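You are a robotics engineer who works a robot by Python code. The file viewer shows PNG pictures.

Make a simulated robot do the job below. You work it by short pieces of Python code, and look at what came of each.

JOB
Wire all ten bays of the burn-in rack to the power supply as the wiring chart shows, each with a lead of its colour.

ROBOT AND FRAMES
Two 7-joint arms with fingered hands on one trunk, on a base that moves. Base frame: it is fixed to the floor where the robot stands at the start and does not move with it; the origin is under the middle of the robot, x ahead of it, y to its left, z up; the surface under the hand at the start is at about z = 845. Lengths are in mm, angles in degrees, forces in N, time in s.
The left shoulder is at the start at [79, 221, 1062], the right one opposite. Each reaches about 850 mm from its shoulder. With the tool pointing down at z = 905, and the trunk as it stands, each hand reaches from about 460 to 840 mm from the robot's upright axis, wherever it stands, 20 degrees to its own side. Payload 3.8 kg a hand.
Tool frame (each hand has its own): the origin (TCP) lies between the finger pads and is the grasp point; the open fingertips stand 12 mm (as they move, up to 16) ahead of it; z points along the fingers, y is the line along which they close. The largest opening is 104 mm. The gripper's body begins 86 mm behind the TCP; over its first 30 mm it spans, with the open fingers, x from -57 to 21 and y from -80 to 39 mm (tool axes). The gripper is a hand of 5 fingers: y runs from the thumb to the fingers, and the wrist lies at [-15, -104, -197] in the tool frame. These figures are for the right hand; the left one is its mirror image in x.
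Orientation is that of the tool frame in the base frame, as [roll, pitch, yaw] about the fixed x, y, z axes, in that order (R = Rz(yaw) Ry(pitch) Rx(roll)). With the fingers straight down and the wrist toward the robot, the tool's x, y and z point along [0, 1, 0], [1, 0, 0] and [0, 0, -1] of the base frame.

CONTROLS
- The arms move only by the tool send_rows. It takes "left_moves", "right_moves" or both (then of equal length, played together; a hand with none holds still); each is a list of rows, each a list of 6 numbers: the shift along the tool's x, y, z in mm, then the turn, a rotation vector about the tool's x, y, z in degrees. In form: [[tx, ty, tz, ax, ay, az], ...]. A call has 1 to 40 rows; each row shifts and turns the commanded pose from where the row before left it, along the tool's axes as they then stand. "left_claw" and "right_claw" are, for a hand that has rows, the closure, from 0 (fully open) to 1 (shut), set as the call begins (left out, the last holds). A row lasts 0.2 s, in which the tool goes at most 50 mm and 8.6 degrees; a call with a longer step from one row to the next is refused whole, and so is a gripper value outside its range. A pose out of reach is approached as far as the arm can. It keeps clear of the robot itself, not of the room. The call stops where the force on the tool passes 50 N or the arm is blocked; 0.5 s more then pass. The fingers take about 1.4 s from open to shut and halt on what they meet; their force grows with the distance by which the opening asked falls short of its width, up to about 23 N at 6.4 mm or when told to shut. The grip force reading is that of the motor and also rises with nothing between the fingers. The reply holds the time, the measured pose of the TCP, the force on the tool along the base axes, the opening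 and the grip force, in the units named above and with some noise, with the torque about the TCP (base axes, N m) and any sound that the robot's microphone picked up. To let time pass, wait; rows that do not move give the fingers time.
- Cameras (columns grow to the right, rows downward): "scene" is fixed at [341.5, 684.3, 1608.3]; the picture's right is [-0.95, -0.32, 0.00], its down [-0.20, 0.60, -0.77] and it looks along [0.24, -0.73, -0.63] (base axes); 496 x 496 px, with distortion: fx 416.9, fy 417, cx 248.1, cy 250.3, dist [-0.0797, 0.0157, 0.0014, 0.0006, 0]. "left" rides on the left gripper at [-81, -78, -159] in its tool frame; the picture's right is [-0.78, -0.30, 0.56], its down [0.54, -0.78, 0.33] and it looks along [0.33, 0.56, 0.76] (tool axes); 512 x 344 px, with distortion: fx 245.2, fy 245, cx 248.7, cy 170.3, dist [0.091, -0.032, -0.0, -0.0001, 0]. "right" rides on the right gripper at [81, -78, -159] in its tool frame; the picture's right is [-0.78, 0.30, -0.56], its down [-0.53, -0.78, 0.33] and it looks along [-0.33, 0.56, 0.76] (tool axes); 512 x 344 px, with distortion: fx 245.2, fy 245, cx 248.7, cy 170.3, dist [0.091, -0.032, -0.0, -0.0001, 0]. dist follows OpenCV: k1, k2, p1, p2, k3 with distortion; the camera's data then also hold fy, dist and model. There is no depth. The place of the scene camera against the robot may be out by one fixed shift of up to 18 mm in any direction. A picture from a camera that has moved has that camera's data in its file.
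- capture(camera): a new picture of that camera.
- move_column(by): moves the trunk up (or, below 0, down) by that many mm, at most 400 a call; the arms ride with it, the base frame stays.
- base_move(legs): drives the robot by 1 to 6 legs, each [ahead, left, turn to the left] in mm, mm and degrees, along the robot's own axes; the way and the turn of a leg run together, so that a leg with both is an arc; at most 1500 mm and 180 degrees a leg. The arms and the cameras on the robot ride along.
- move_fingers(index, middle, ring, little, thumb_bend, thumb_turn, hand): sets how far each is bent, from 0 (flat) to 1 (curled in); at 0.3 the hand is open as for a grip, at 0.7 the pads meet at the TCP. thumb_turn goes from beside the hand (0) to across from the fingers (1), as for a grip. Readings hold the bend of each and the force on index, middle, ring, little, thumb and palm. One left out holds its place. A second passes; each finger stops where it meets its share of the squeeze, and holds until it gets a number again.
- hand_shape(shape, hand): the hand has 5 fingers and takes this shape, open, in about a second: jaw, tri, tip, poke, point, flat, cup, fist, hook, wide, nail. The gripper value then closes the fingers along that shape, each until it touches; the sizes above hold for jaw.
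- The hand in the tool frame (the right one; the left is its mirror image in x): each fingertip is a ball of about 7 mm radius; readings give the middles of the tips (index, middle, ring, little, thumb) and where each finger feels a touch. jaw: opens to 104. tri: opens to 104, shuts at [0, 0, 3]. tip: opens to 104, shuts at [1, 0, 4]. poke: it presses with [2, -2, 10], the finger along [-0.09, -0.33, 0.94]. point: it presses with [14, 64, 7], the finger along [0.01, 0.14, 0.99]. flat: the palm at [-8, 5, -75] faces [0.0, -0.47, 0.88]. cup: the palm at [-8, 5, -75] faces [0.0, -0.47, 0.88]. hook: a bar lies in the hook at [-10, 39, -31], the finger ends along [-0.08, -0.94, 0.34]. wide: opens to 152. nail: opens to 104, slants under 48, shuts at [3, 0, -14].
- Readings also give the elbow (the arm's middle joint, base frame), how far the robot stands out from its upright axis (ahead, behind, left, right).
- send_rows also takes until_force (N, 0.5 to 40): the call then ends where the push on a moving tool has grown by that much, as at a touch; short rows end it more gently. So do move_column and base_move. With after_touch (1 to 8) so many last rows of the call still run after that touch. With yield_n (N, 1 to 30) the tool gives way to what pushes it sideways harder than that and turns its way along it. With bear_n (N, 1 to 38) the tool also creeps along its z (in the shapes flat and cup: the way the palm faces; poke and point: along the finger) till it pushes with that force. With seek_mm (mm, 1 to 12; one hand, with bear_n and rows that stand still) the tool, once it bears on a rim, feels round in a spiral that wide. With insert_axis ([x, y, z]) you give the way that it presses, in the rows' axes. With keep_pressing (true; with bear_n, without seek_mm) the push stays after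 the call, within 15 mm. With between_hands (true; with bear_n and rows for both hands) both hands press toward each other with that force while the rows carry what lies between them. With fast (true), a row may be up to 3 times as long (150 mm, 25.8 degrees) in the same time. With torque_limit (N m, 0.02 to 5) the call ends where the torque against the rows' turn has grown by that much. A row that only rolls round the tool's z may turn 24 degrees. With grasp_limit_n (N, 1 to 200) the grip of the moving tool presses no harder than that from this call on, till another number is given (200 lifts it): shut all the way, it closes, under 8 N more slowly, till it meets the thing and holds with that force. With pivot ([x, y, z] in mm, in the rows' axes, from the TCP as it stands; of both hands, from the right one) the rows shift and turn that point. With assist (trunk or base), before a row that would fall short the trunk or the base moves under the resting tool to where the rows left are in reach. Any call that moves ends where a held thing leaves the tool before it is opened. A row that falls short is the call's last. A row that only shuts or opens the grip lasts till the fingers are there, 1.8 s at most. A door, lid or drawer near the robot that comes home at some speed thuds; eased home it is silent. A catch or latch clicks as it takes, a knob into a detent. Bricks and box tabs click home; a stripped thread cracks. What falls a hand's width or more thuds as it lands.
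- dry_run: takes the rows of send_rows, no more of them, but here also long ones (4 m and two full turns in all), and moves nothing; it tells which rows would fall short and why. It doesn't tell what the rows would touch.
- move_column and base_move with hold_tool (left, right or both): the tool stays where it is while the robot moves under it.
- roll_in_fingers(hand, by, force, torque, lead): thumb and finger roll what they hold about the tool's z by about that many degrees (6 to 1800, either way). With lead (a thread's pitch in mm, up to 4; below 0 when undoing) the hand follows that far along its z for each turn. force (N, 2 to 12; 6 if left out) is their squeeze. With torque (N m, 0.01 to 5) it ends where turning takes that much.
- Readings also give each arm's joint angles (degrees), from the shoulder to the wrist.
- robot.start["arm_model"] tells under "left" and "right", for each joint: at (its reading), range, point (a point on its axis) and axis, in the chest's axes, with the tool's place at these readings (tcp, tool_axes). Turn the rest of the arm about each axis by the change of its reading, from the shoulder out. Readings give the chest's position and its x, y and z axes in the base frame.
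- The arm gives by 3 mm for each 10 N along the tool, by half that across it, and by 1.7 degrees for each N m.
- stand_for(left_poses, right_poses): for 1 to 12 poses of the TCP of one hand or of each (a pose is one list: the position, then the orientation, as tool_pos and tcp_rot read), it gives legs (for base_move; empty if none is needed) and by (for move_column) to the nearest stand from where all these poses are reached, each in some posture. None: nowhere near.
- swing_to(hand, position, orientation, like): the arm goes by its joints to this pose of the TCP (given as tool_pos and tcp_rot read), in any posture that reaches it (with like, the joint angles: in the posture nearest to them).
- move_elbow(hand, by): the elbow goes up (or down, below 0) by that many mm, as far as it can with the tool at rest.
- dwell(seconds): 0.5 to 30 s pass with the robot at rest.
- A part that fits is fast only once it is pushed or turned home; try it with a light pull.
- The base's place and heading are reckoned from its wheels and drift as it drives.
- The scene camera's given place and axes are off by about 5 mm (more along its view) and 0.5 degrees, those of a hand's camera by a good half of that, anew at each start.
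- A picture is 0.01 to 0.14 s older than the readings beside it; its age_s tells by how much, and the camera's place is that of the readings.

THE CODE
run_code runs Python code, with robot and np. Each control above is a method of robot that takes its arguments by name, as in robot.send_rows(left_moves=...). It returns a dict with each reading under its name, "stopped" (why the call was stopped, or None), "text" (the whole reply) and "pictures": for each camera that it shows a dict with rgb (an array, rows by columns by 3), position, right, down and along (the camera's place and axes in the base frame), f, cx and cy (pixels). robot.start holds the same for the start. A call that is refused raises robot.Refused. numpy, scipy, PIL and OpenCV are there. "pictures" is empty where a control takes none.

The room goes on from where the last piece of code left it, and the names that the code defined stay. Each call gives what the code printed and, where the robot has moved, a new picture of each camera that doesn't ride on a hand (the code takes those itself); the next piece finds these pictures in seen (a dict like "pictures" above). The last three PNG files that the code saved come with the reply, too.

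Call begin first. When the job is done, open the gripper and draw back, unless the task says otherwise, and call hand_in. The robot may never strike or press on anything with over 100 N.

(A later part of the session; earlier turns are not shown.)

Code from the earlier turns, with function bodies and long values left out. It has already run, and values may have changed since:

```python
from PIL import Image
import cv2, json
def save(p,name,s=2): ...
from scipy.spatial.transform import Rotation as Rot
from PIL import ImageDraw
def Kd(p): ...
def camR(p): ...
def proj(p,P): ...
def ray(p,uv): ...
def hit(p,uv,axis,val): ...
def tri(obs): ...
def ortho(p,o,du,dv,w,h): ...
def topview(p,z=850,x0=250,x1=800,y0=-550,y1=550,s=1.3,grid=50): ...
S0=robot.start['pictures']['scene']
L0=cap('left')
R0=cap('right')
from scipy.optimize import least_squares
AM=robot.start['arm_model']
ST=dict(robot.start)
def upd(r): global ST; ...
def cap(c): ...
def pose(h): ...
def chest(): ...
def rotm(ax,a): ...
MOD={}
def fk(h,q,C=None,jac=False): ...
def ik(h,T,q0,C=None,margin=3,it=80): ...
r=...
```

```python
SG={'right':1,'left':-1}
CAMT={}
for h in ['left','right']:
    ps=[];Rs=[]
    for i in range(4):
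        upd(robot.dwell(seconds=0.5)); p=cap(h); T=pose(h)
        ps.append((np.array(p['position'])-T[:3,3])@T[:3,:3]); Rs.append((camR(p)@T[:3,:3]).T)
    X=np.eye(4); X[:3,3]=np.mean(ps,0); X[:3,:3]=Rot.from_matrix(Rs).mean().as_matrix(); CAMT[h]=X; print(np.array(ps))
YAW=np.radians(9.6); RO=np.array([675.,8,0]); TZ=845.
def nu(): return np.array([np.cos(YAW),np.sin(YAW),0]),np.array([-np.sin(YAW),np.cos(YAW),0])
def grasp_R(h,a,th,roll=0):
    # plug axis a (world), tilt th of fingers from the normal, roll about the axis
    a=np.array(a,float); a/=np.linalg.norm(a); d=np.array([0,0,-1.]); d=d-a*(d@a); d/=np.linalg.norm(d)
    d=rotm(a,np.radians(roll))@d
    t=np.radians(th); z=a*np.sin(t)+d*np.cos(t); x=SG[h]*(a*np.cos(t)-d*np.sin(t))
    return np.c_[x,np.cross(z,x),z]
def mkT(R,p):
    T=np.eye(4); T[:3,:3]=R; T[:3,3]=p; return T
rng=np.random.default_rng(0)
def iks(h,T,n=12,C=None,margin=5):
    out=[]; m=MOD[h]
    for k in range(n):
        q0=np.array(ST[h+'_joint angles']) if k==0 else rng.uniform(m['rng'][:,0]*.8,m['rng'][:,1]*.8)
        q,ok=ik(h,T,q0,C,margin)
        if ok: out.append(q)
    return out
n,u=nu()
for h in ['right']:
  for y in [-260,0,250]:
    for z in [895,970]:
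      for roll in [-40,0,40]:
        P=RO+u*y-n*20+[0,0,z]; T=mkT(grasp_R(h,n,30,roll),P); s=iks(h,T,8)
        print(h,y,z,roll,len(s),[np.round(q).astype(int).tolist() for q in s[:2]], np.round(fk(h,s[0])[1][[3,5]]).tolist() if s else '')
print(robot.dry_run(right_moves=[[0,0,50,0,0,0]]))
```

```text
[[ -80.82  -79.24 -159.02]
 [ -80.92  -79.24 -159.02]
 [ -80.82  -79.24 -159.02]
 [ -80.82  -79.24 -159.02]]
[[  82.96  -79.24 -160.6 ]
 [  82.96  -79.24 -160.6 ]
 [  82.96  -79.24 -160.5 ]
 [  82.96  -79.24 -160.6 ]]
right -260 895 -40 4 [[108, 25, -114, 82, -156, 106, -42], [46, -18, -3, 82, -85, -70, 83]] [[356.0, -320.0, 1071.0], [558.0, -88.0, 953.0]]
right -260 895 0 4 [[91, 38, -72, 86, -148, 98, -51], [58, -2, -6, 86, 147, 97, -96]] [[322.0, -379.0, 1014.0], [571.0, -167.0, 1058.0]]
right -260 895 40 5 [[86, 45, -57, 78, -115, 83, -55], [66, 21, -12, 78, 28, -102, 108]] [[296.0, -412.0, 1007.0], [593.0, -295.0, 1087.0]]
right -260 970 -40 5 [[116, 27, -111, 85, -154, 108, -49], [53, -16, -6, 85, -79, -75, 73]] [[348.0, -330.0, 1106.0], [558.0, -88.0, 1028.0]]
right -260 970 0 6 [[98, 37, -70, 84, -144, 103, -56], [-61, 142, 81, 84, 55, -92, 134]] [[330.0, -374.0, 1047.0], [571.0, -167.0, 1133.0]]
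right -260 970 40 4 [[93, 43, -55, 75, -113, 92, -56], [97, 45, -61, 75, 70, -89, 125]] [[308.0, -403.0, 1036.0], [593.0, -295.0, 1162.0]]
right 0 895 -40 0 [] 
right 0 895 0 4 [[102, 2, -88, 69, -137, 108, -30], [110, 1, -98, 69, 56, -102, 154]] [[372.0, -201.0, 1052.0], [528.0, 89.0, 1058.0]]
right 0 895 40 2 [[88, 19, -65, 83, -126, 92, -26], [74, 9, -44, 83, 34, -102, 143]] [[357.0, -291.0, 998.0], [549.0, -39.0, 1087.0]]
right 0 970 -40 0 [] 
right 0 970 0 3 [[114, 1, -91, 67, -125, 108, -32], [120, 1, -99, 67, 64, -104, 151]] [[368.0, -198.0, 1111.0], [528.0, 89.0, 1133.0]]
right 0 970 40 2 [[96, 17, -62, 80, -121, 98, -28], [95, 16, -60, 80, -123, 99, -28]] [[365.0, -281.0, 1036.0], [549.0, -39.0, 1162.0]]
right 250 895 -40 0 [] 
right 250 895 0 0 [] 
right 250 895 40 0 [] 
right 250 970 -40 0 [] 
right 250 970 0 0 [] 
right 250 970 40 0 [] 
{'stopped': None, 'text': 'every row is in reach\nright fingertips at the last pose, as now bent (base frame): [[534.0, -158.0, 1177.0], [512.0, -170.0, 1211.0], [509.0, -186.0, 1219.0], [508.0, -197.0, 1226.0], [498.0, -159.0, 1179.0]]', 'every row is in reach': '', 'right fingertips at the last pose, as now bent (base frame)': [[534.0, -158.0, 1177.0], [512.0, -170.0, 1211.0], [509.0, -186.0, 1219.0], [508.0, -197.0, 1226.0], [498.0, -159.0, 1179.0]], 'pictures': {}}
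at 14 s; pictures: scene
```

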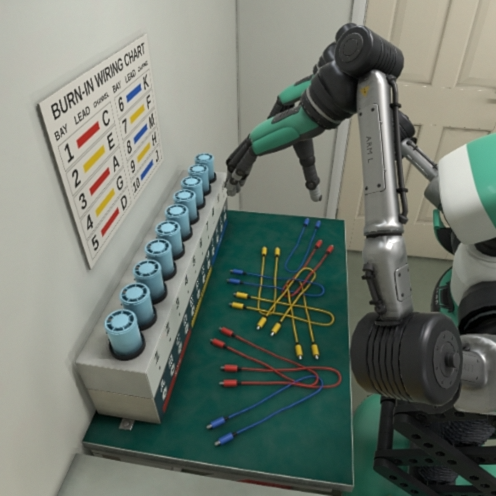

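```python
def sdbox(P,lo,hi):
    d=np.maximum(np.array(lo)-P,P-np.array(hi)); return np.linalg.norm(np.maximum(d,0),axis=1)+np.minimum(d.max(1),0)
def torack(P):
    n,u=nu(); P=np.atleast_2d(P)-RO; return np.c_[P@n,P@u,P[:,2]]
def room_d(P):
    Q=torack(P)
    return np.min([sdbox(Q,[-350,-480,0],[160,900,TZ]),sdbox(Q,[0,-370,0],[160,370,1010]),sdbox(Q,[20,-340,0],[160,340,1085]),110-Q[:,0]],axis=0)
HS=np.array([[83,-79,-160,25],[45,-85,-170,25],[-15,-104,-197,42],[-15,-70,-150,45],[-15,-40,-115,42],[-15,-5,-85,40],[-15,15,-65,30],[0,-35,-45,20]],float)
def clearance(h,q,C=None):
    T,pts=fk(h,q,C); S=HS.copy(); S[:,0]*=SG[h]
    P=[S[:,:3]@T[:3,:3].T+T[:3,3]]; r=[S[:,3]]
    for a,b,rr in [(3,4,50),(4,5,42),(5,6,45)]:
        P.append(np.linspace(pts[a],pts[b],4)); r.append([rr]*4)
    P=np.vstack(P); r=np.concatenate(r); return (room_d(P)-r).min()
def path(T0,T1,mm=40,deg=7):
    rv=Rot.from_matrix(T0[:3,:3].T@T1[:3,:3]).as_rotvec(); d=T1[:3,3]-T0[:3,3]
    N=max(1,int(np.ceil(max(np.linalg.norm(d)/mm,np.degrees(np.linalg.norm(rv))/deg))))
    return [mkT(T0[:3,:3]@Rot.from_rotvec(rv*k/N).as_matrix(),T0[:3,3]+d*k/N) for k in range(1,N+1)]
def torows(T0,Ts):
    rows=[]
    for T in Ts:
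        D=np.linalg.inv(T0)@T; rows.append([float(v) for v in np.r_[D[:3,3],np.degrees(Rot.from_matrix(D[:3,:3]).as_rotvec())]]); T0=T
    return rows
def err(h,T):
    P=pose(h); return np.linalg.norm(P[:3,3]-T[:3,3]),np.degrees(np.linalg.norm(Rot.from_matrix(P[:3,:3].T@T[:3,:3]).as_rotvec()))
class Halt(Exception): pass
def rows_(h,rows,claw=None,**kw):
    a={h+'_moves':rows}
    if claw is not None: a[h+'_claw']=claw
    return upd(robot.send_rows(**a,**kw))
def go(h,Ts,mm=40,deg=7,claw=None,check=True,fix=0,**kw):
    if isinstance(Ts,np.ndarray) and Ts.ndim==2: Ts=[Ts]
    T0=pose(h); L=[]; t=T0
    for T in Ts: L+=path(t,T,mm,deg); t=T
    rows=torows(T0,L)
    for i in range(0,len(rows),40):
        if check:
            d=robot.dry_run(**{h+'_moves':rows[i:i+40]})
            if 'every row is in reach' not in d['text']: raise Halt(d['text'])
        r=rows_(h,rows[i:i+40],claw,**kw)
        if r['stopped']:
            if 'until_force' in kw: return r
            raise Halt(r['stopped'])
    for k in range(fix):
        e=err(h,Ts[-1])
        if e[0]<0.3 and e[1]<0.25: break
        r=rows_(h,torows(pose(h),path(pose(h),Ts[-1]))+[[0]*6])
    return r
def swing(h,T,like=None):
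    a=dict(hand=h,position=[float(v) for v in T[:3,3]],orientation=[float(v) for v in Rot.from_matrix(T[:3,:3]).as_euler('xyz',degrees=True)])
    if like is not None: a['like']=[float(v) for v in like]
    r=upd(robot.swing_to(**a))
    if r['stopped']: raise Halt(r['stopped'])
    return r
def st(h):
    return {k:ST.get(h+'_'+k) for k in ['tool_pos','tcp_rot','ft_force','width','joint angles']}
def simpath(h,Ts,q=None,T0=None,C=None):
    q=np.array(ST[h+'_joint angles']) if q is None else q; t=pose(h) if T0 is None else T0; c=1e9
    for T in Ts:
        for X in path(t,T,30,10):
            q,ok=ik(h,X,q,C,0.5)
            if not ok: return None,c
            c=min(c,clearance(h,q,C))
        t=T
    return q,c
n,u=nu()
T=mkT(grasp_R('right',n,45,20),RO-u*150-n*130+[0,0,1040])
print(simpath('right',[T]))
r=go('right',T); print(r['text']); print(err('right',T))
p=cap('right'); save(p,'a.png',2); CAL=[p]; p['T']=pose('right')
```

```text
(array([  96.6 ,   44.02,  -57.94,  117.77, -129.09,  114.15,  -23.94]), np.float64(157.06599082061774))
time_s: 18.0
left_tool_pos: [466.7, 173.0, 1281.6]
left_tcp_rot: [-179.9, 0.1, 90.0]
left_ft_force: [-1.2, 0.2, 0.1]
left_wrist_torque: [0.02, -0.02, 0.01]
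left_width: 103.5
left_grip_force: 0.0
left_shape: jaw
left_bend: [0.3, 0.3, 0.3, 0.3, 0.3, 0.97]
left_finger forces: [0.0, 0.0, 0.0, 0.0, 0.1, 0.1]
left_fingertips: [[-6.8, 58.0, 2.9], [10.9, 59.2, 3.6], [28.3, 60.5, 0.3], [43.1, 56.7, -19.2], [-0.1, -58.7, 2.4]]
left_joint angles: [143.9, 37.6, -66.3, 82.7, 89.0, -115.5, 45.4]
left_elbow: [263.3, 378.4, 1229.2]
right_tool_pos: [570.5, -160.8, 1038.8]
right_tcp_rot: [-152.9, -41.7, -9.1]
right_ft_force: [0.0, -0.7, -0.3]
right_wrist_torque: [-0.02, -0.02, 0.03]
right_width: 21.0
right_grip_force: 0.0
right_shape: nail
right_bend: [0.72, 0.93, 0.95, 0.96, 0.5, 1.0]
right_finger forces: [0.0, 0.0, 0.0, 0.0, 0.0, 0.0]
right_fingertips: [[2.8, 18.3, -12.2], [-8.9, -3.9, -47.5], [-25.8, -6.6, -54.8], [-35.3, -8.0, -61.8], [2.0, -18.2, -15.4]]
right_joint angles: [114.2, 49.1, -77.0, 118.0, -118.2, 104.6, -17.1]
right_elbow: [284.9, -421.8, 1102.3]
right joints allow a turn about the tool's z of: [210.0, -120.0]
trunk travel left (down, up): [-150.0, 306.0]
robot x, y, heading: [-0.1, 1.4, 0.1]
stands out: [579.0, 316.0, 455.0, 490.0]
chest position: [40.7, -0.6, 1069.7]
chest axes: [[0.9696, 0.0, -0.2448], [0.0, 1.0, 0.0001], [0.2448, -0.0001, 0.9696]]
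(np.float64(1.957500757987449), np.float64(0.14876209419205355))
at 18 s; pictures: scene, a.png
```

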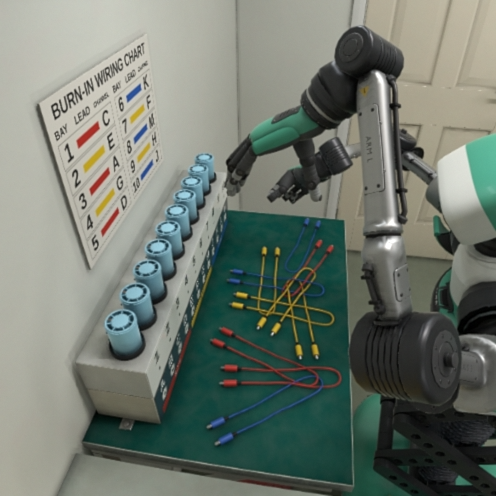

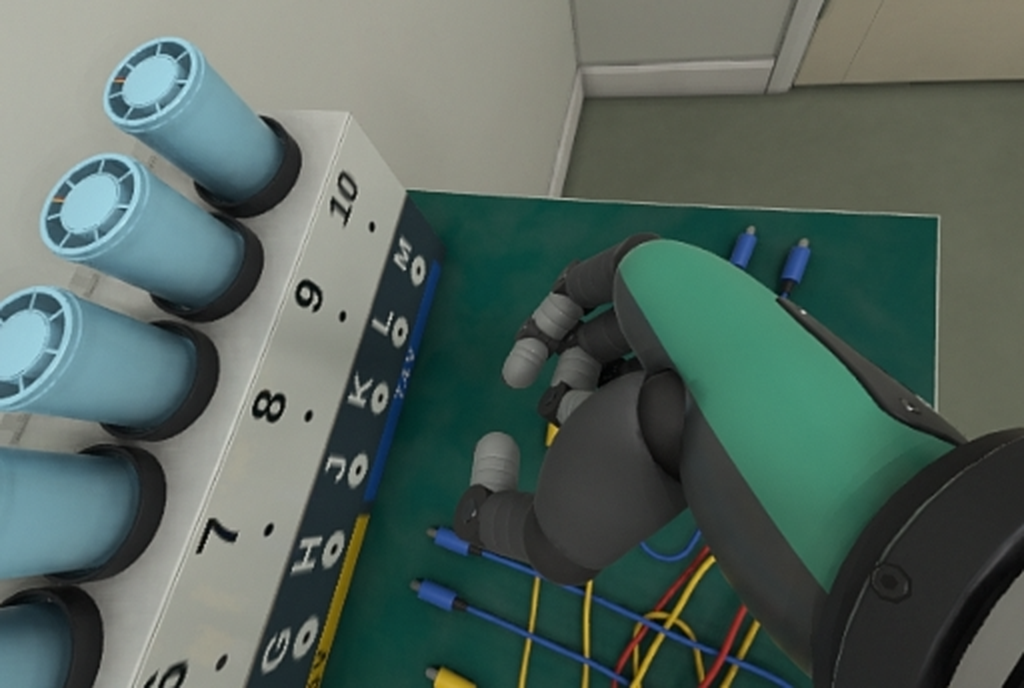

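```python
upd(robot.hand_shape(shape='tip',hand='right'))
def look(h):
    upd(robot.dwell(seconds=0.5)); p=cap(h); p['T']=pose(h); return p
def sheet(ps,name,cols=2,s=1.5):
    ims=[Image.fromarray(p['rgb']) if isinstance(p,dict) else p for p in ps]
    ims=[im.resize((int(im.width*s),int(im.height*s)),Image.LANCZOS) for im in ims]
    w=max(i.width for i in ims); hh=max(i.height for i in ims)
    S=Image.new('RGB',(w*cols,hh*((len(ims)+cols-1)//cols)))
    for i,im in enumerate(ims): S.paste(im,((i%cols)*w,(i//cols)*hh))
    S.save(name)
CAL=[look('right')]
cands=[(70,20,-150,-120,1000),(90,10,-150,-110,980),(75,50,-100,-110,990),(80,40,-250,-90,960),(80,-10,-250,-110,980)]
q=None;t=None
for th,ro,y,x,z in cands:
    T=mkT(grasp_R('right',n,th,ro),RO+u*y+n*x+[0,0,z])
    q,c=simpath('right',[T]); print(q,c)
    if q is not None and c>25:
        try:
            go('right',T); CAL.append(look('right'))
        except Halt as e: print(e)
sheet(CAL,'a.png')
```

```text
[ 106.31   50.57  -87.31  129.13 -148.59  101.14    8.15] 127.5259182760883
[ 126.24   35.39 -125.95  125.53 -161.99  105.12   39.73] 81.09681936829827
[ 122.21   47.43 -101.58  127.34 -133.2    82.57   41.26] 88.80563264340094
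[ 123.9    64.83 -115.72  123.93 -149.49   69.66   31.06] 72.6898210211192
None 74.55627470320997
at 31 s; pictures: scene, a.png
```

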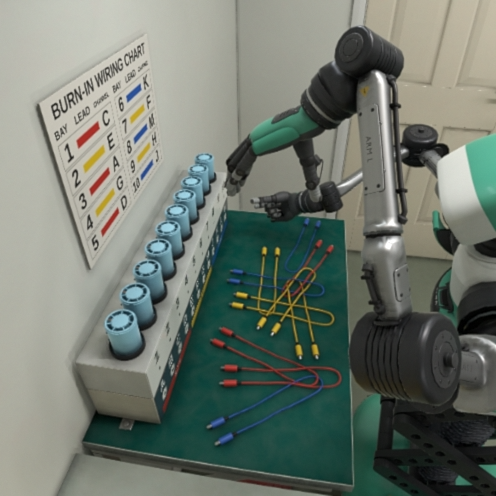

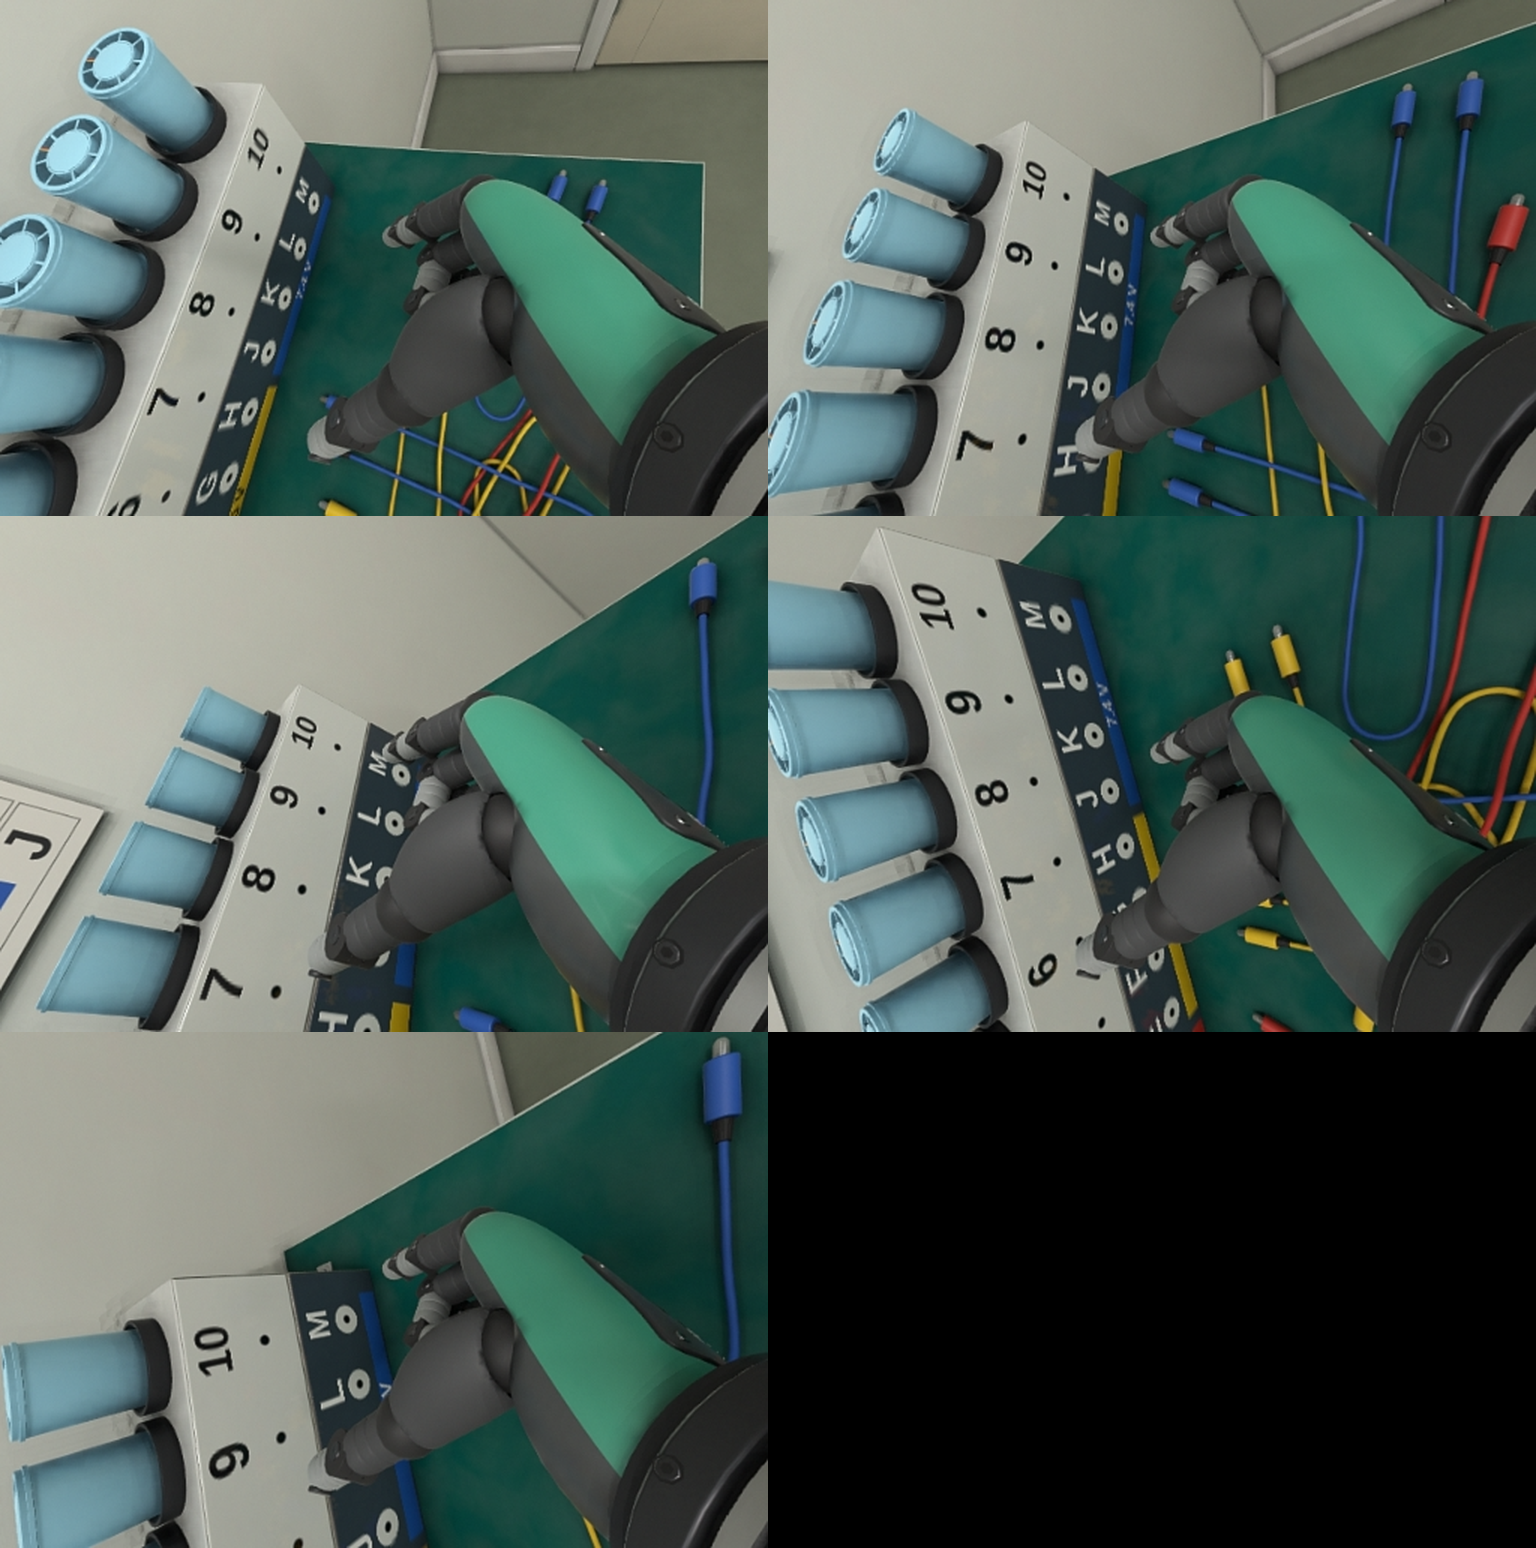

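```python
def trygo(h,T,minc=20,**kw):
    q,c=simpath(h,[T])
    if q is None or c<minc: print('no',q,c); return False
    try: go(h,T,**kw); return True
    except Halt as e: print(e); return False
for th,ro,y,x,z in [(60,60,-60,-130,1020),(40,50,-100,-180,1000),(50,10,-250,-150,1080)]:
    if trygo('right',mkT(grasp_R('right',n,th,ro),RO+u*y+n*x+[0,0,z])): CAL.append(look('right'))
upd(robot.hand_shape(shape='tip',hand='left'))
CAL.append(look('left'))
for th,ro,y,x,z in [(45,-20,200,-130,1040),(70,-20,200,-120,1000),(75,-50,150,-110,990),(80,-40,300,-90,960),(60,-60,80,-130,1020),(80,-70,60,-100,980),(50,-10,280,-150,1080)]:
    if trygo('left',mkT(grasp_R('left',n,th,ro),RO+u*y+n*x+[0,0,z])): CAL.append(look('left'))
sheet(CAL[5:],'a.png',3,1)
```

```text
no None 176.24408644700586
no None 171.64795112463966
no None 169.3950977993109
no None 152.54693461436284
no None 176.60510856138757
no None 136.4527202005163
no None 194.3695381170072
at 44 s; pictures: scene, a.png
```

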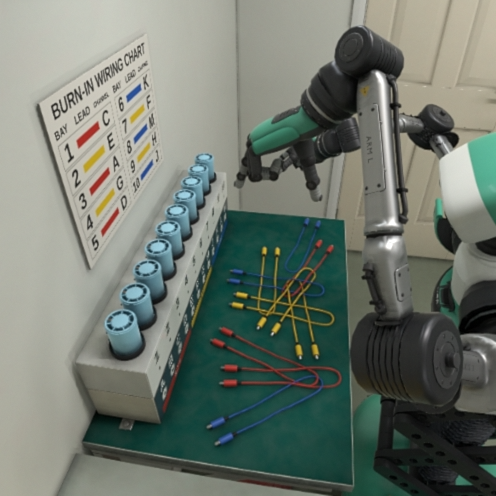

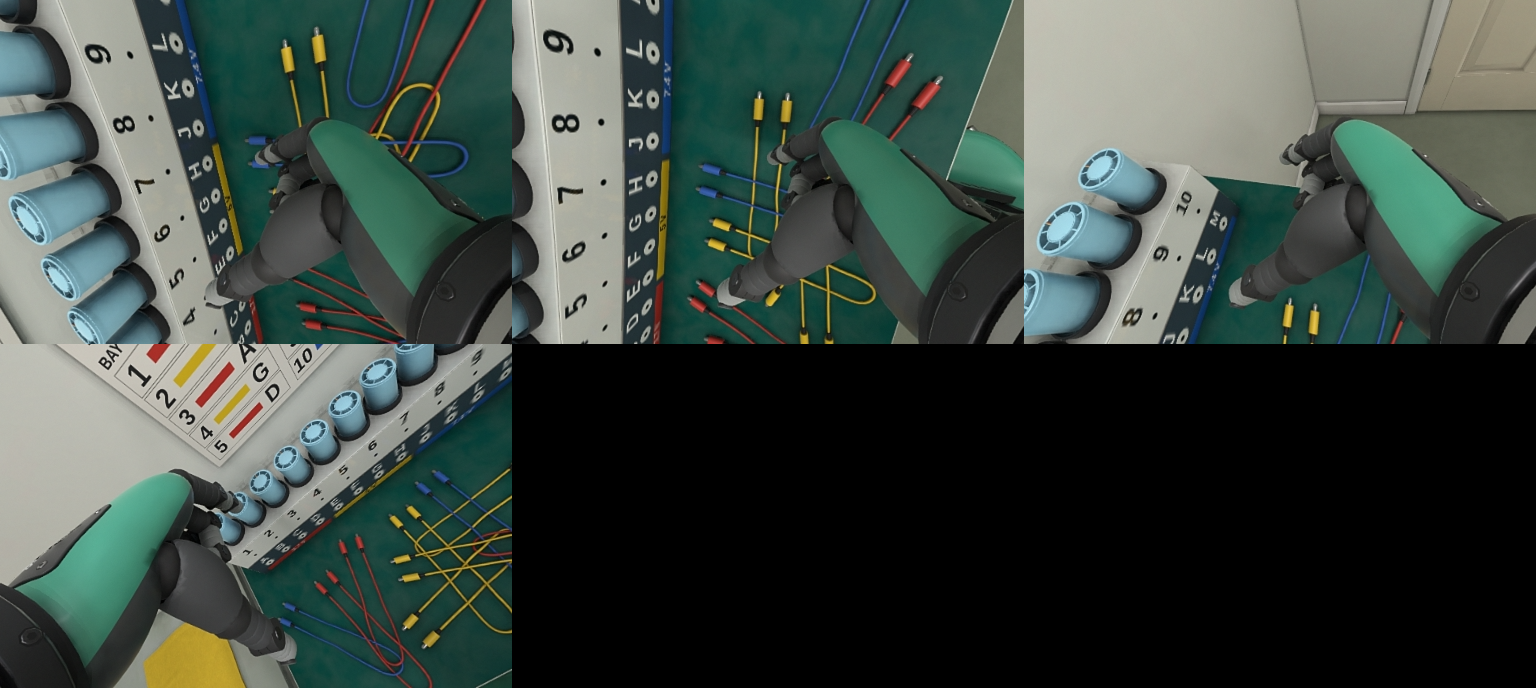

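```python
T=mkT(grasp_R('left',n,45,-20),RO+u*250-n*170+[0,0,1150])
for q in iks('left',T,20): print(np.round(q),np.round(fk('left',q)[1][[3,5]]).tolist())
print(st('right'),st('left'))
print(robot.dry_run(left_moves=torows(pose('left'),path(pose('left'),T)))['text'])
```

```text
[ 15. 142.  39. 122. -71.  88.  -7.] [[98.0, 385.0, 1305.0], [327.0, 148.0, 1307.0]]
[ 15. 142.  39. 122. -71.  88.  -7.] [[98.0, 385.0, 1305.0], [327.0, 148.0, 1307.0]]
[-12. 128.  69. 122. -85. 108.  -2.] [[176.0, 433.0, 1240.0], [327.0, 148.0, 1307.0]]
[  0. 132.  55. 122. -79. 100.  -3.] [[145.0, 420.0, 1268.0], [327.0, 148.0, 1307.0]]
[-11. 128.  68. 122. -84. 108.  -2.] [[174.0, 432.0, 1242.0], [327.0, 148.0, 1307.0]]
[ 15. 142.  39. 122. -71.  88.  -7.] [[98.0, 385.0, 1305.0], [327.0, 148.0, 1307.0]]
{'tool_pos': [569.4, -264.3, 1082.1], 'tcp_rot': [-164.6, -49.0, -2.0], 'ft_force': [0.1, 0.2, 0.5], 'width': 96.5, 'joint angles': [143.2, 63.5, -105.5, 122.2, -117.3, 93.1, -25.2]} {'tool_pos': [465.7, 172.4, 1281.0], 'tcp_rot': [-179.9, 0.2, 90.1], 'ft_force': [-0.1, -0.1, 0.0], 'width': 97.8, 'joint angles': [143.3, 38.0, -66.4, 83.4, 89.0, -115.1, 45.6]}
left hand would fall short: row 17 (row 17: joint 6, 7 at its end (1 is at the shoulder); short by 6.0 mm and 4.0 degrees; another posture of the arm reaches the last pose; with assist the robot looks for a place from which the rows are in reach)
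left fingertips at the last pose, as now bent (base frame): [[458.0, 281.0, 1130.0], [426.0, 226.0, 1177.0], [410.0, 218.0, 1173.0], [398.0, 214.0, 1170.0], [477.0, 171.0, 1170.0]]
at 46 s; pictures: scene
```

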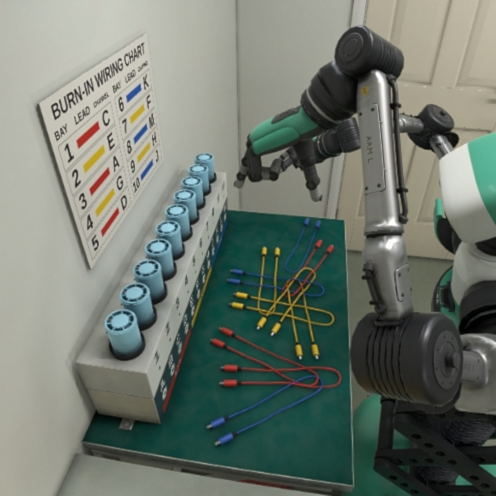

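```python
def jpath(h,q1,q0=None):
    q0=np.array(ST[h+'_joint angles']) if q0 is None else q0
    Q=np.linspace(q0,q1,25); return min(clearance(h,q) for q in Q), np.array([fk(h,q)[0][:3,3] for q in Q])
T=mkT(grasp_R('left',n,45,-35),RO+u*290-n*150+[0,0,1130])
q,ok=ik('left',T,[130,60,-95,115,-60,95,-25]); print(q,ok,clearance('left',q))
c,P=jpath('left',q); print(c,P[::3],room_d(P).min())
```

```text
[149.02  69.32 -92.96 124.   -90.93 106.71  -4.36] True 201.51387757955013
187.89658823590688 [[ 465.26  171.76 1280.55]
 [ 556.19  180.16 1358.35]
 [ 576.42  180.49 1465.34]
 [ 532.03  140.17 1537.18]
 [ 469.7    69.55 1524.58]
 [ 437.12   17.05 1425.83]
 [ 448.34   32.46 1287.99]
 [ 477.04  128.36 1175.83]
 [ 478.63  268.92 1129.94]] 175.94047020272754
at 46 s; pictures: none, as the robot has not moved
```

```python
r=swing('left',T,q); print(st('left'))
CAL.append(look('left'))
for th,ro,y,x,z in [(45,-20,200,-130,1040),(70,-30,220,-100,1000),(75,-50,150,-110,990),(80,-40,300,-90,960),(60,-60,80,-130,1020),(80,-70,60,-100,980),(40,-50,150,-170,1000),(50,-30,280,-150,1080)]:
    if trygo('left',mkT(grasp_R('left',n,th,ro),RO+u*y+n*x+[0,0,z])): CAL.append(look('left')); print(st('left'))
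sheet(CAL[9:],'a.png',3,1)
```

```text
{'tool_pos': [478.0, 268.8, 1128.9], 'tcp_rot': [-135.0, 35.3, -140.5], 'ft_force': [-0.1, -0.4, 0.4], 'width': 97.8, 'joint angles': [146.6, 69.4, -90.0, 124.1, -91.1, 107.5, -4.3]}
{'tool_pos': [512.3, 185.5, 1039.0], 'tcp_rot': [-153.4, 41.8, -151.9], 'ft_force': [0.1, -0.1, -1.0], 'width': 97.8, 'joint angles': [143.0, 46.4, -105.0, 124.3, -99.5, 105.9, 11.0]}
{'tool_pos': [541.4, 207.4, 1002.2], 'tcp_rot': [-120.2, 54.5, -116.0], 'ft_force': [-0.1, -0.5, 1.8], 'width': 97.8, 'joint angles': [138.3, 47.6, -115.1, 132.3, -124.3, 102.2, 40.5]}
{'tool_pos': [542.0, 136.6, 990.4], 'tcp_rot': [-102.4, 38.4, -99.7], 'ft_force': [0.4, 0.0, -0.4], 'width': 97.8, 'joint angles': [130.3, 39.2, -107.2, 129.6, -123.6, 99.3, 62.7]}
{'tool_pos': [538.0, 289.3, 958.0], 'tcp_rot': [-101.8, 49.1, -95.9], 'ft_force': [-0.1, -0.7, 0.2], 'width': 97.8, 'joint angles': [131.7, 65.7, -123.4, 138.0, -146.3, 94.9, 48.1]}
{'tool_pos': [531.7, 63.5, 1020.3], 'tcp_rot': [-105.9, 25.4, -114.1], 'ft_force': [0.4, -0.3, -0.6], 'width': 97.8, 'joint angles': [133.3, 38.6, -99.0, 127.0, -110.3, 86.7, 56.4]}
{'tool_pos': [565.2, 52.5, 981.9], 'tcp_rot': [-93.8, 19.8, -91.2], 'ft_force': [0.7, -0.6, -0.1], 'width': 97.8, 'joint angles': [125.6, 25.6, -105.3, 118.6, -125.2, 91.9, 83.9]}
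{'tool_pos': [483.6, 127.4, 999.3], 'tcp_rot': [-122.4, 24.6, -137.5], 'ft_force': [0.0, -0.7, -0.6], 'width': 97.8, 'joint angles': [135.8, 58.9, -99.5, 135.6, -96.7, 83.7, 25.1]}
{'tool_pos': [478.6, 257.8, 1079.6], 'tcp_rot': [-138.2, 41.5, -139.3], 'ft_force': [-0.1, 0.7, 0.3], 'width': 97.8, 'joint angles': [147.3, 68.5, -98.8, 133.5, -99.4, 105.7, 5.5]}
at 78 s; pictures: scene, a.png
```

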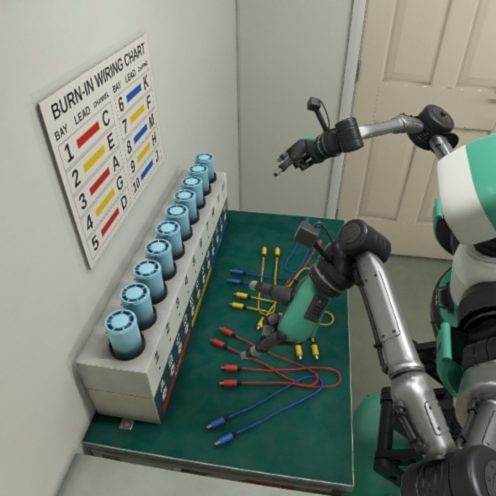

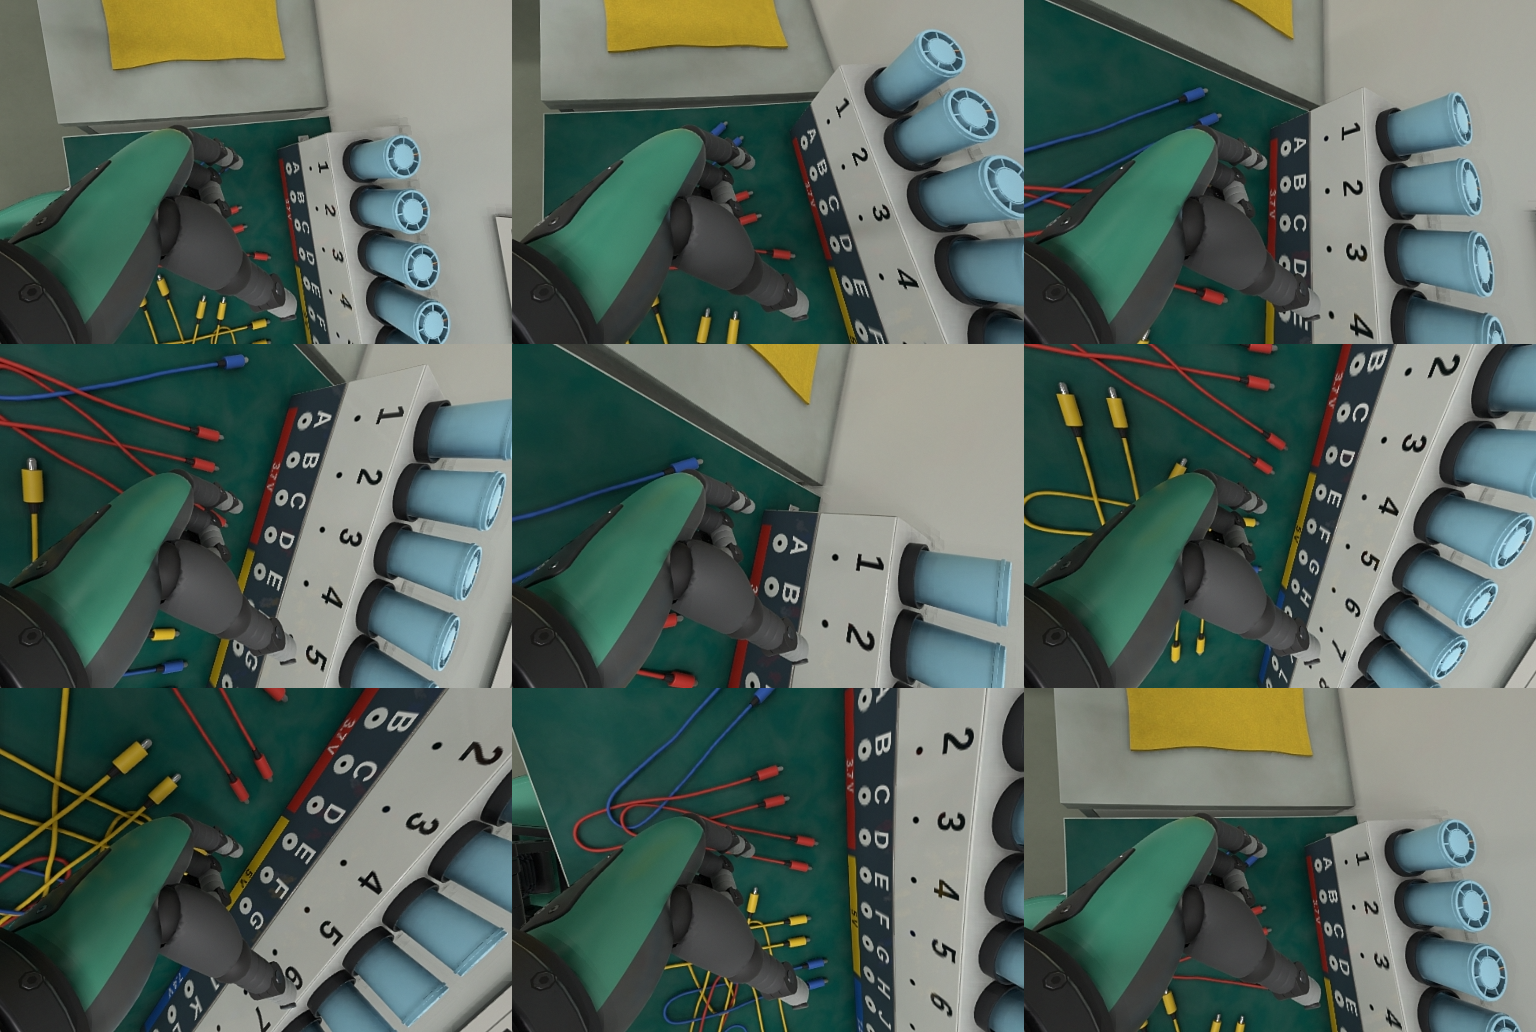

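```python
def faceview(p,u0=380,u1=-380,z0=1020,z1=840,s=2,off=0):
    n,u=nu(); return ortho(p,RO+n*off+u*u0+[0,0,z0],-u/s,[0,0,-1/s],int((u0-u1)*s),int((z0-z1)*s))
sheet([Image.fromarray(faceview(CAL[i])) for i in [3,5,12,15]],'a.png',1,1)
```

```text
at 78 s; pictures: a.png
```

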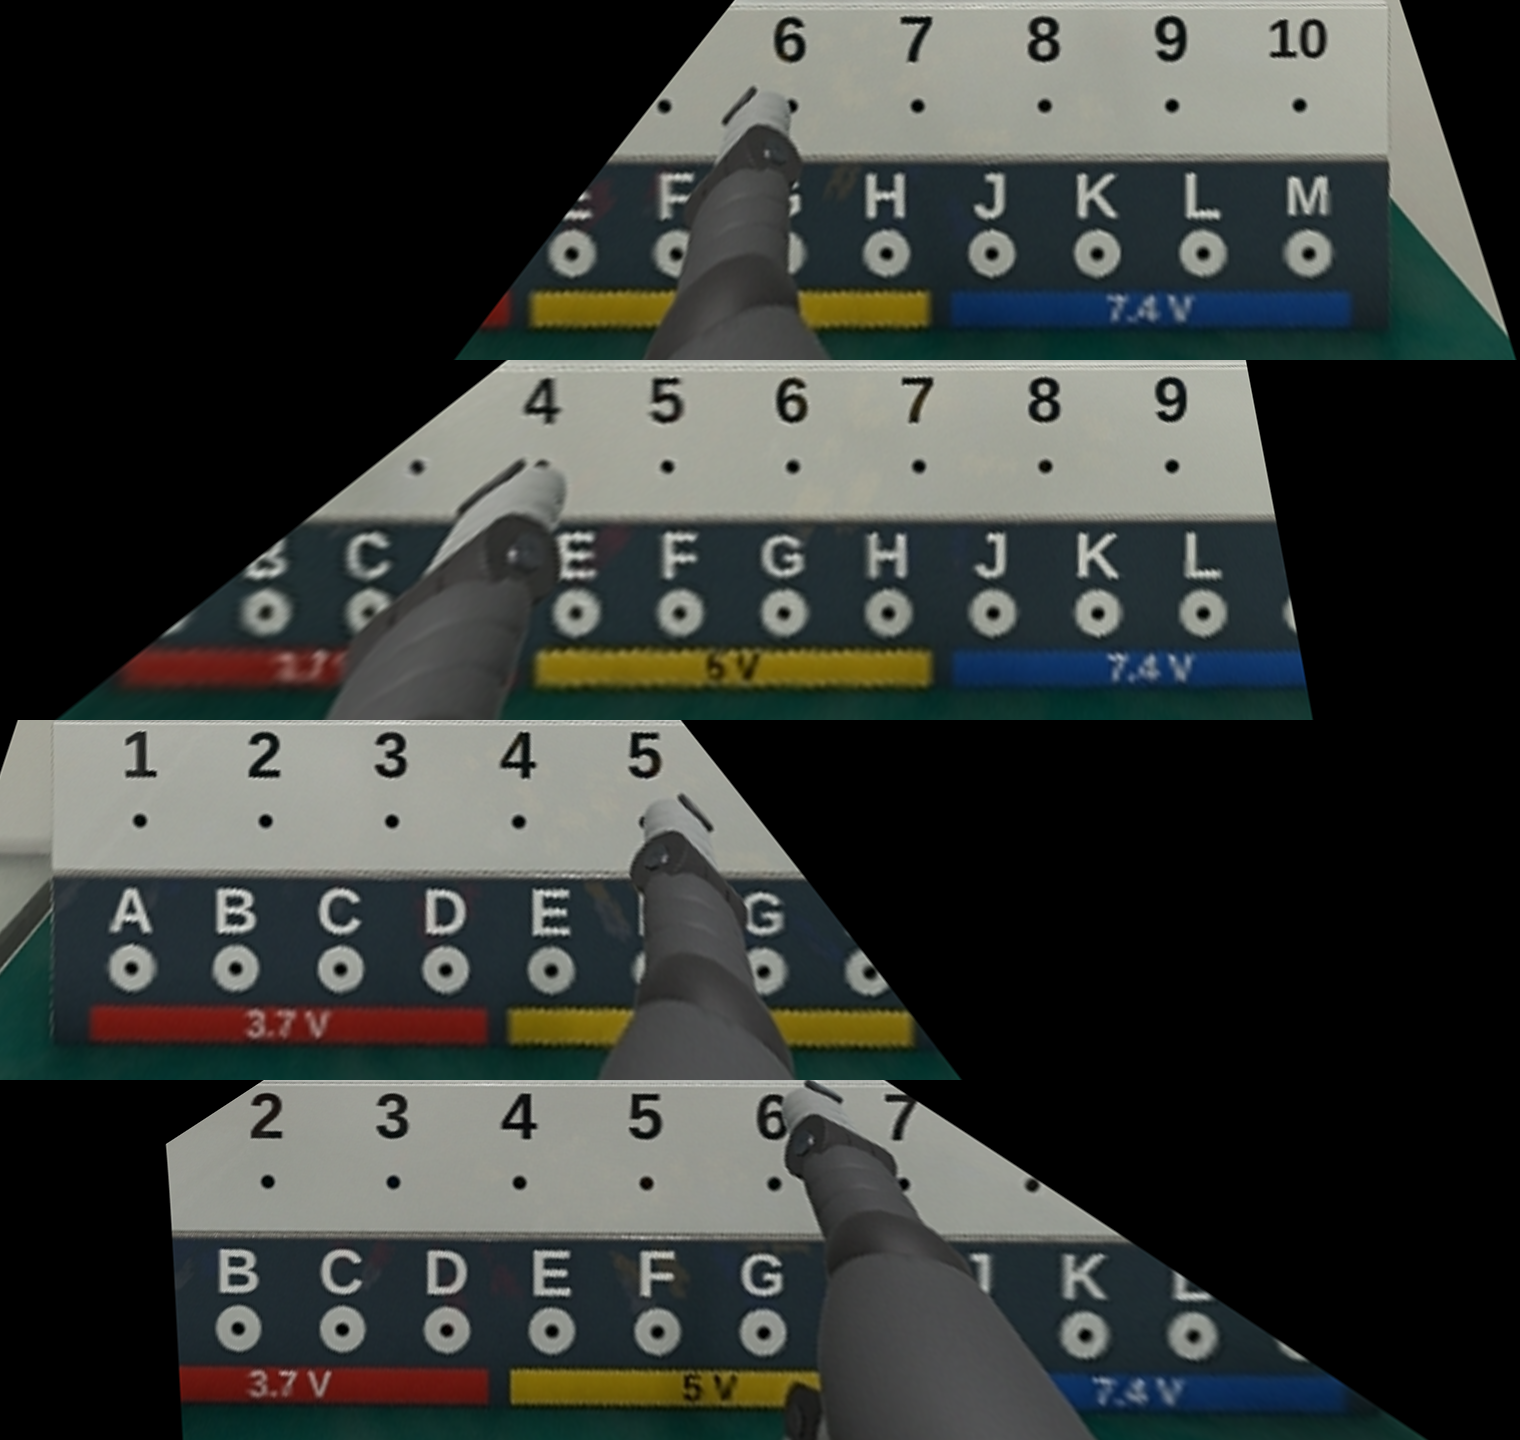

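```python
CH='ABCDEFGHJKLM'; NAMES=[str(i) for i in range(1,11)]+list(CH)
G=dict(uc=22.,sb=63.3,sc=52.6,zb=968.,zc=894.,du=0.)
def sock_uz(nm,G_=None):
    g=G if G_ is None else G_
    if nm.isdigit(): return g['uc']+g['du']+(5.5-int(nm))*g['sb'],g['zb']
    return g['uc']+(5.5-CH.index(nm))*g['sc'],g['zc']
def sock(nm):
    n,u=nu(); a,z=sock_uz(nm); return RO+u*a+[0,0,z]
def templ(kind,s=4,R=14):
    g=np.arange(-R*s,R*s+1)/s; rr=np.hypot(*np.meshgrid(g,g))
    t=(rr>3.3).astype(np.float32)
    if kind=='c': t=np.where(rr>11.5,0.25,t).astype(np.float32)
    else: k=(R-8)*s; t=t[k:-k,k:-k]
    return cv2.GaussianBlur(t,(0,0),s*0.7)
def detect(p,W=14,names=None,thr=0.88):
    n,u=nu(); out={}; s=4
    for nm in names or NAMES:
        P=sock(nm); uv=proj(p,P)[0]
        if not(8<uv[0]<504 and 8<uv[1]<336): continue
        t=templ('b' if nm.isdigit() else 'c'); Rr=(t.shape[0]//2)/s+W; N=int(2*Rr*s)+1
        im=ortho(p,P+u*Rr+[0,0,Rr],-u/s,[0,0,-1/s],N,N).astype(np.float32).mean(2)
        m=cv2.matchTemplate(im,t,cv2.TM_CCOEFF_NORMED); j,i=np.unravel_index(m.argmax(),m.shape)
        if m[j,i]<thr or i in(0,m.shape[1]-1) or j in (0,m.shape[0]-1): continue
        sub=lambda a,b,c:0.5*(a-c)/(a-2*b+c)
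        ii=i+sub(*m[j,i-1:i+2]); jj=j+sub(*m[j-1:j+2,i])
        X=P+u*(W-ii/s)+[0,0,W-jj/s]; out[nm]=(proj(p,X)[0],m[j,i])
    return out
for p in CAL:
    p['det']=detect(p); print(p['cam'],{k:round(float(v[1]),2) for k,v in p['det'].items()})
def withcam(p,X,T=None):
    q=dict(p); W=(p['T'] if T is None else T)@X; q['position']=W[:3,3]; q['right'],q['down'],q['along']=W[:3,:3].T; return q
def d6(v): return mkT(Rot.from_rotvec(np.radians(v[3:6])).as_matrix(),v[:3])
def res(x,views):
    X={'left':CAMT['left']@d6(x[0:6]),'right':CAMT['right']@d6(x[6:12])}
    g=dict(zip(['uc','sb','sc','zb','zc','du'],x[12:18])); yaw=np.radians(x[18]); n=np.array([np.cos(yaw),np.sin(yaw),0]); u=np.array([-n[1],n[0],0])
    o=[]
    for p in views:
        q=withcam(p,X[p['cam']])
        for nm,(uv,sc) in p['det'].items():
            a,z=sock_uz(nm,g); o.append(proj(q,np.array([675,8,0])+n*x[19]+u*a+[0,0,z])[0]-uv)
    return np.concatenate(o)
x0=np.r_[np.zeros(12),22,63.3,52.6,968,894,0,9.6,0]
for nm,vs in [('both',CAL),('left',[p for p in CAL if p['cam']=='left']),('right',[p for p in CAL if p['cam']=='right'])]:
    s=least_squares(lambda x:np.r_[res(x,vs),x[:12]*np.tile([.02]*3+[.1]*3,2)],x0,loss='soft_l1',f_scale=0.3); print(nm,s.x,np.sqrt(np.mean(res(s.x,vs)**2)))
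    print([round(float(np.sqrt(np.mean(res(s.x,[p])**2))),2) for p in vs if p['det']])
```

```text
right {'7': 0.99, '8': 0.99, '9': 0.99, '10': 0.99, 'G': 0.98, 'H': 0.98, 'J': 0.98, 'K': 0.97, 'L': 0.97, 'M': 0.97}
right {'7': 0.99, '8': 1.0, '9': 1.0, '10': 1.0, 'J': 0.98, 'K': 0.98, 'L': 0.98, 'M': 0.98}
right {'7': 1.0, '8': 1.0, '9': 1.0, '10': 1.0, 'L': 0.99, 'M': 0.96}
right {'7': 1.0, '8': 1.0, '9': 1.0, '10': 1.0, 'E': 0.98, 'H': 0.99, 'J': 0.99, 'K': 0.99, 'L': 0.99, 'M': 0.99}
right {'9': 1.0, '10': 1.0, 'L': 0.99, 'M': 0.99}
right {'5': 0.99, '6': 0.99, '7': 1.0, '8': 1.0, '9': 1.0, 'B': 0.96, 'E': 0.97, 'F': 0.98, 'G': 0.98, 'H': 0.98, 'J': 0.99, 'K': 0.99, 'L': 0.99}
right {'4': 0.99, '5': 0.99, '6': 0.99, '7': 1.0, '8': 0.99, '9': 1.0, 'D': 0.97, 'E': 0.97, 'F': 0.97, 'G': 0.98, 'H': 0.98, 'J': 0.99, 'K': 0.98, 'L': 0.99}
right {'8': 0.99, '9': 0.99, '10': 0.99, 'K': 0.98, 'L': 0.98, 'M': 0.97}
left {'1': 0.94, '2': 0.95, '3': 0.96, '4': 0.97, '5': 0.97, '6': 0.96, '7': 0.97, '8': 0.97, '9': 0.97, 'A': 0.93, 'B': 0.94, 'C': 0.92, 'D': 0.93, 'E': 0.93, 'F': 0.95, 'G': 0.95, 'H': 0.94, 'J': 0.93, 'K': 0.93, 'L': 0.95}
left {'1': 0.98, '2': 0.99, '3': 0.98, '4': 0.98, '5': 0.97, 'A': 0.96, 'B': 0.96, 'C': 0.95, 'D': 0.96, 'E': 0.95, 'F': 0.94}
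left {'1': 0.99, '2': 0.99, '3': 0.99, '4': 0.99, 'A': 0.97, 'B': 0.97, 'C': 0.97, 'D': 0.97, 'E': 0.98, 'F': 0.97}
left {'1': 0.99, '2': 0.99, '3': 0.99, '4': 1.0, 'A': 0.98, 'B': 0.98, 'C': 0.98}
left {'1': 0.99, '2': 0.99, '3': 1.0, '4': 1.0, 'A': 0.99, 'B': 0.99, 'C': 0.99, 'D': 0.99, 'E': 0.99}
left {'1': 0.99, '2': 0.99, 'A': 0.99, 'B': 0.99}
left {'2': 1.0, '3': 1.0, '4': 1.0, '5': 1.0, '6': 0.99, '7': 0.99, 'B': 0.99, 'C': 0.98, 'D': 0.98, 'E': 0.98, 'F': 0.98, 'G': 0.98, 'H': 0.97, 'L': 0.96}
left {'2': 0.99, '3': 1.0, '4': 1.0, '5': 1.0, '6': 0.97, 'B': 0.99, 'C': 0.99, 'D': 0.99, 'E': 0.99, 'F': 0.99, 'G': 0.99, 'K': 0.98, 'L': 0.98}
left {'2': 0.99, '3': 1.0, '4': 1.0, '5': 1.0, '6': 0.99, 'A': 0.93, 'B': 0.99, 'C': 0.99, 'D': 0.98, 'E': 0.98, 'F': 0.98, 'G': 0.98, 'H': 0.98, 'J': 0.97}
left {'1': 0.99, '2': 0.99, '3': 0.99, '4': 0.99, 'A': 0.97, 'B': 0.98, 'C': 0.97, 'D': 0.97, 'E': 0.97}
both [ -3.33  -1.69   2.53   0.03   0.34  -0.3   -1.45   1.51   1.9   -0.49   0.52   0.05  22.99  65.04  54.   963.47 887.79   0.09   9.34   5.91] 0.3626218782710223
[0.3, 0.34, 0.34, 0.27, 0.23, 0.65, 0.34, 0.19, 0.22, 0.31, 0.4, 0.55, 0.24, 0.39, 0.32, 0.3, 0.48, 0.2]
left [ -2.49  -0.53   1.12   0.11   0.22  -0.4   -0.    -0.     0.    -0.    -0.    -0.    22.9   64.92  53.94 965.21 889.69   0.16   9.45   5.28] 0.27682854419151376
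[0.17, 0.18, 0.15, 0.29, 0.28, 0.44, 0.33, 0.27, 0.39, 0.28]
right [  0.     0.     0.     0.     0.     0.    -0.13   2.2    2.53  -0.37   0.42   0.14  22.57  64.86  53.92 962.5  886.76  -0.13   9.25   5.89] 0.2969799459163025
[0.2, 0.24, 0.37, 0.29, 0.12, 0.45, 0.18, 0.32]
at 78 s; pictures: none, as the robot has not moved
```

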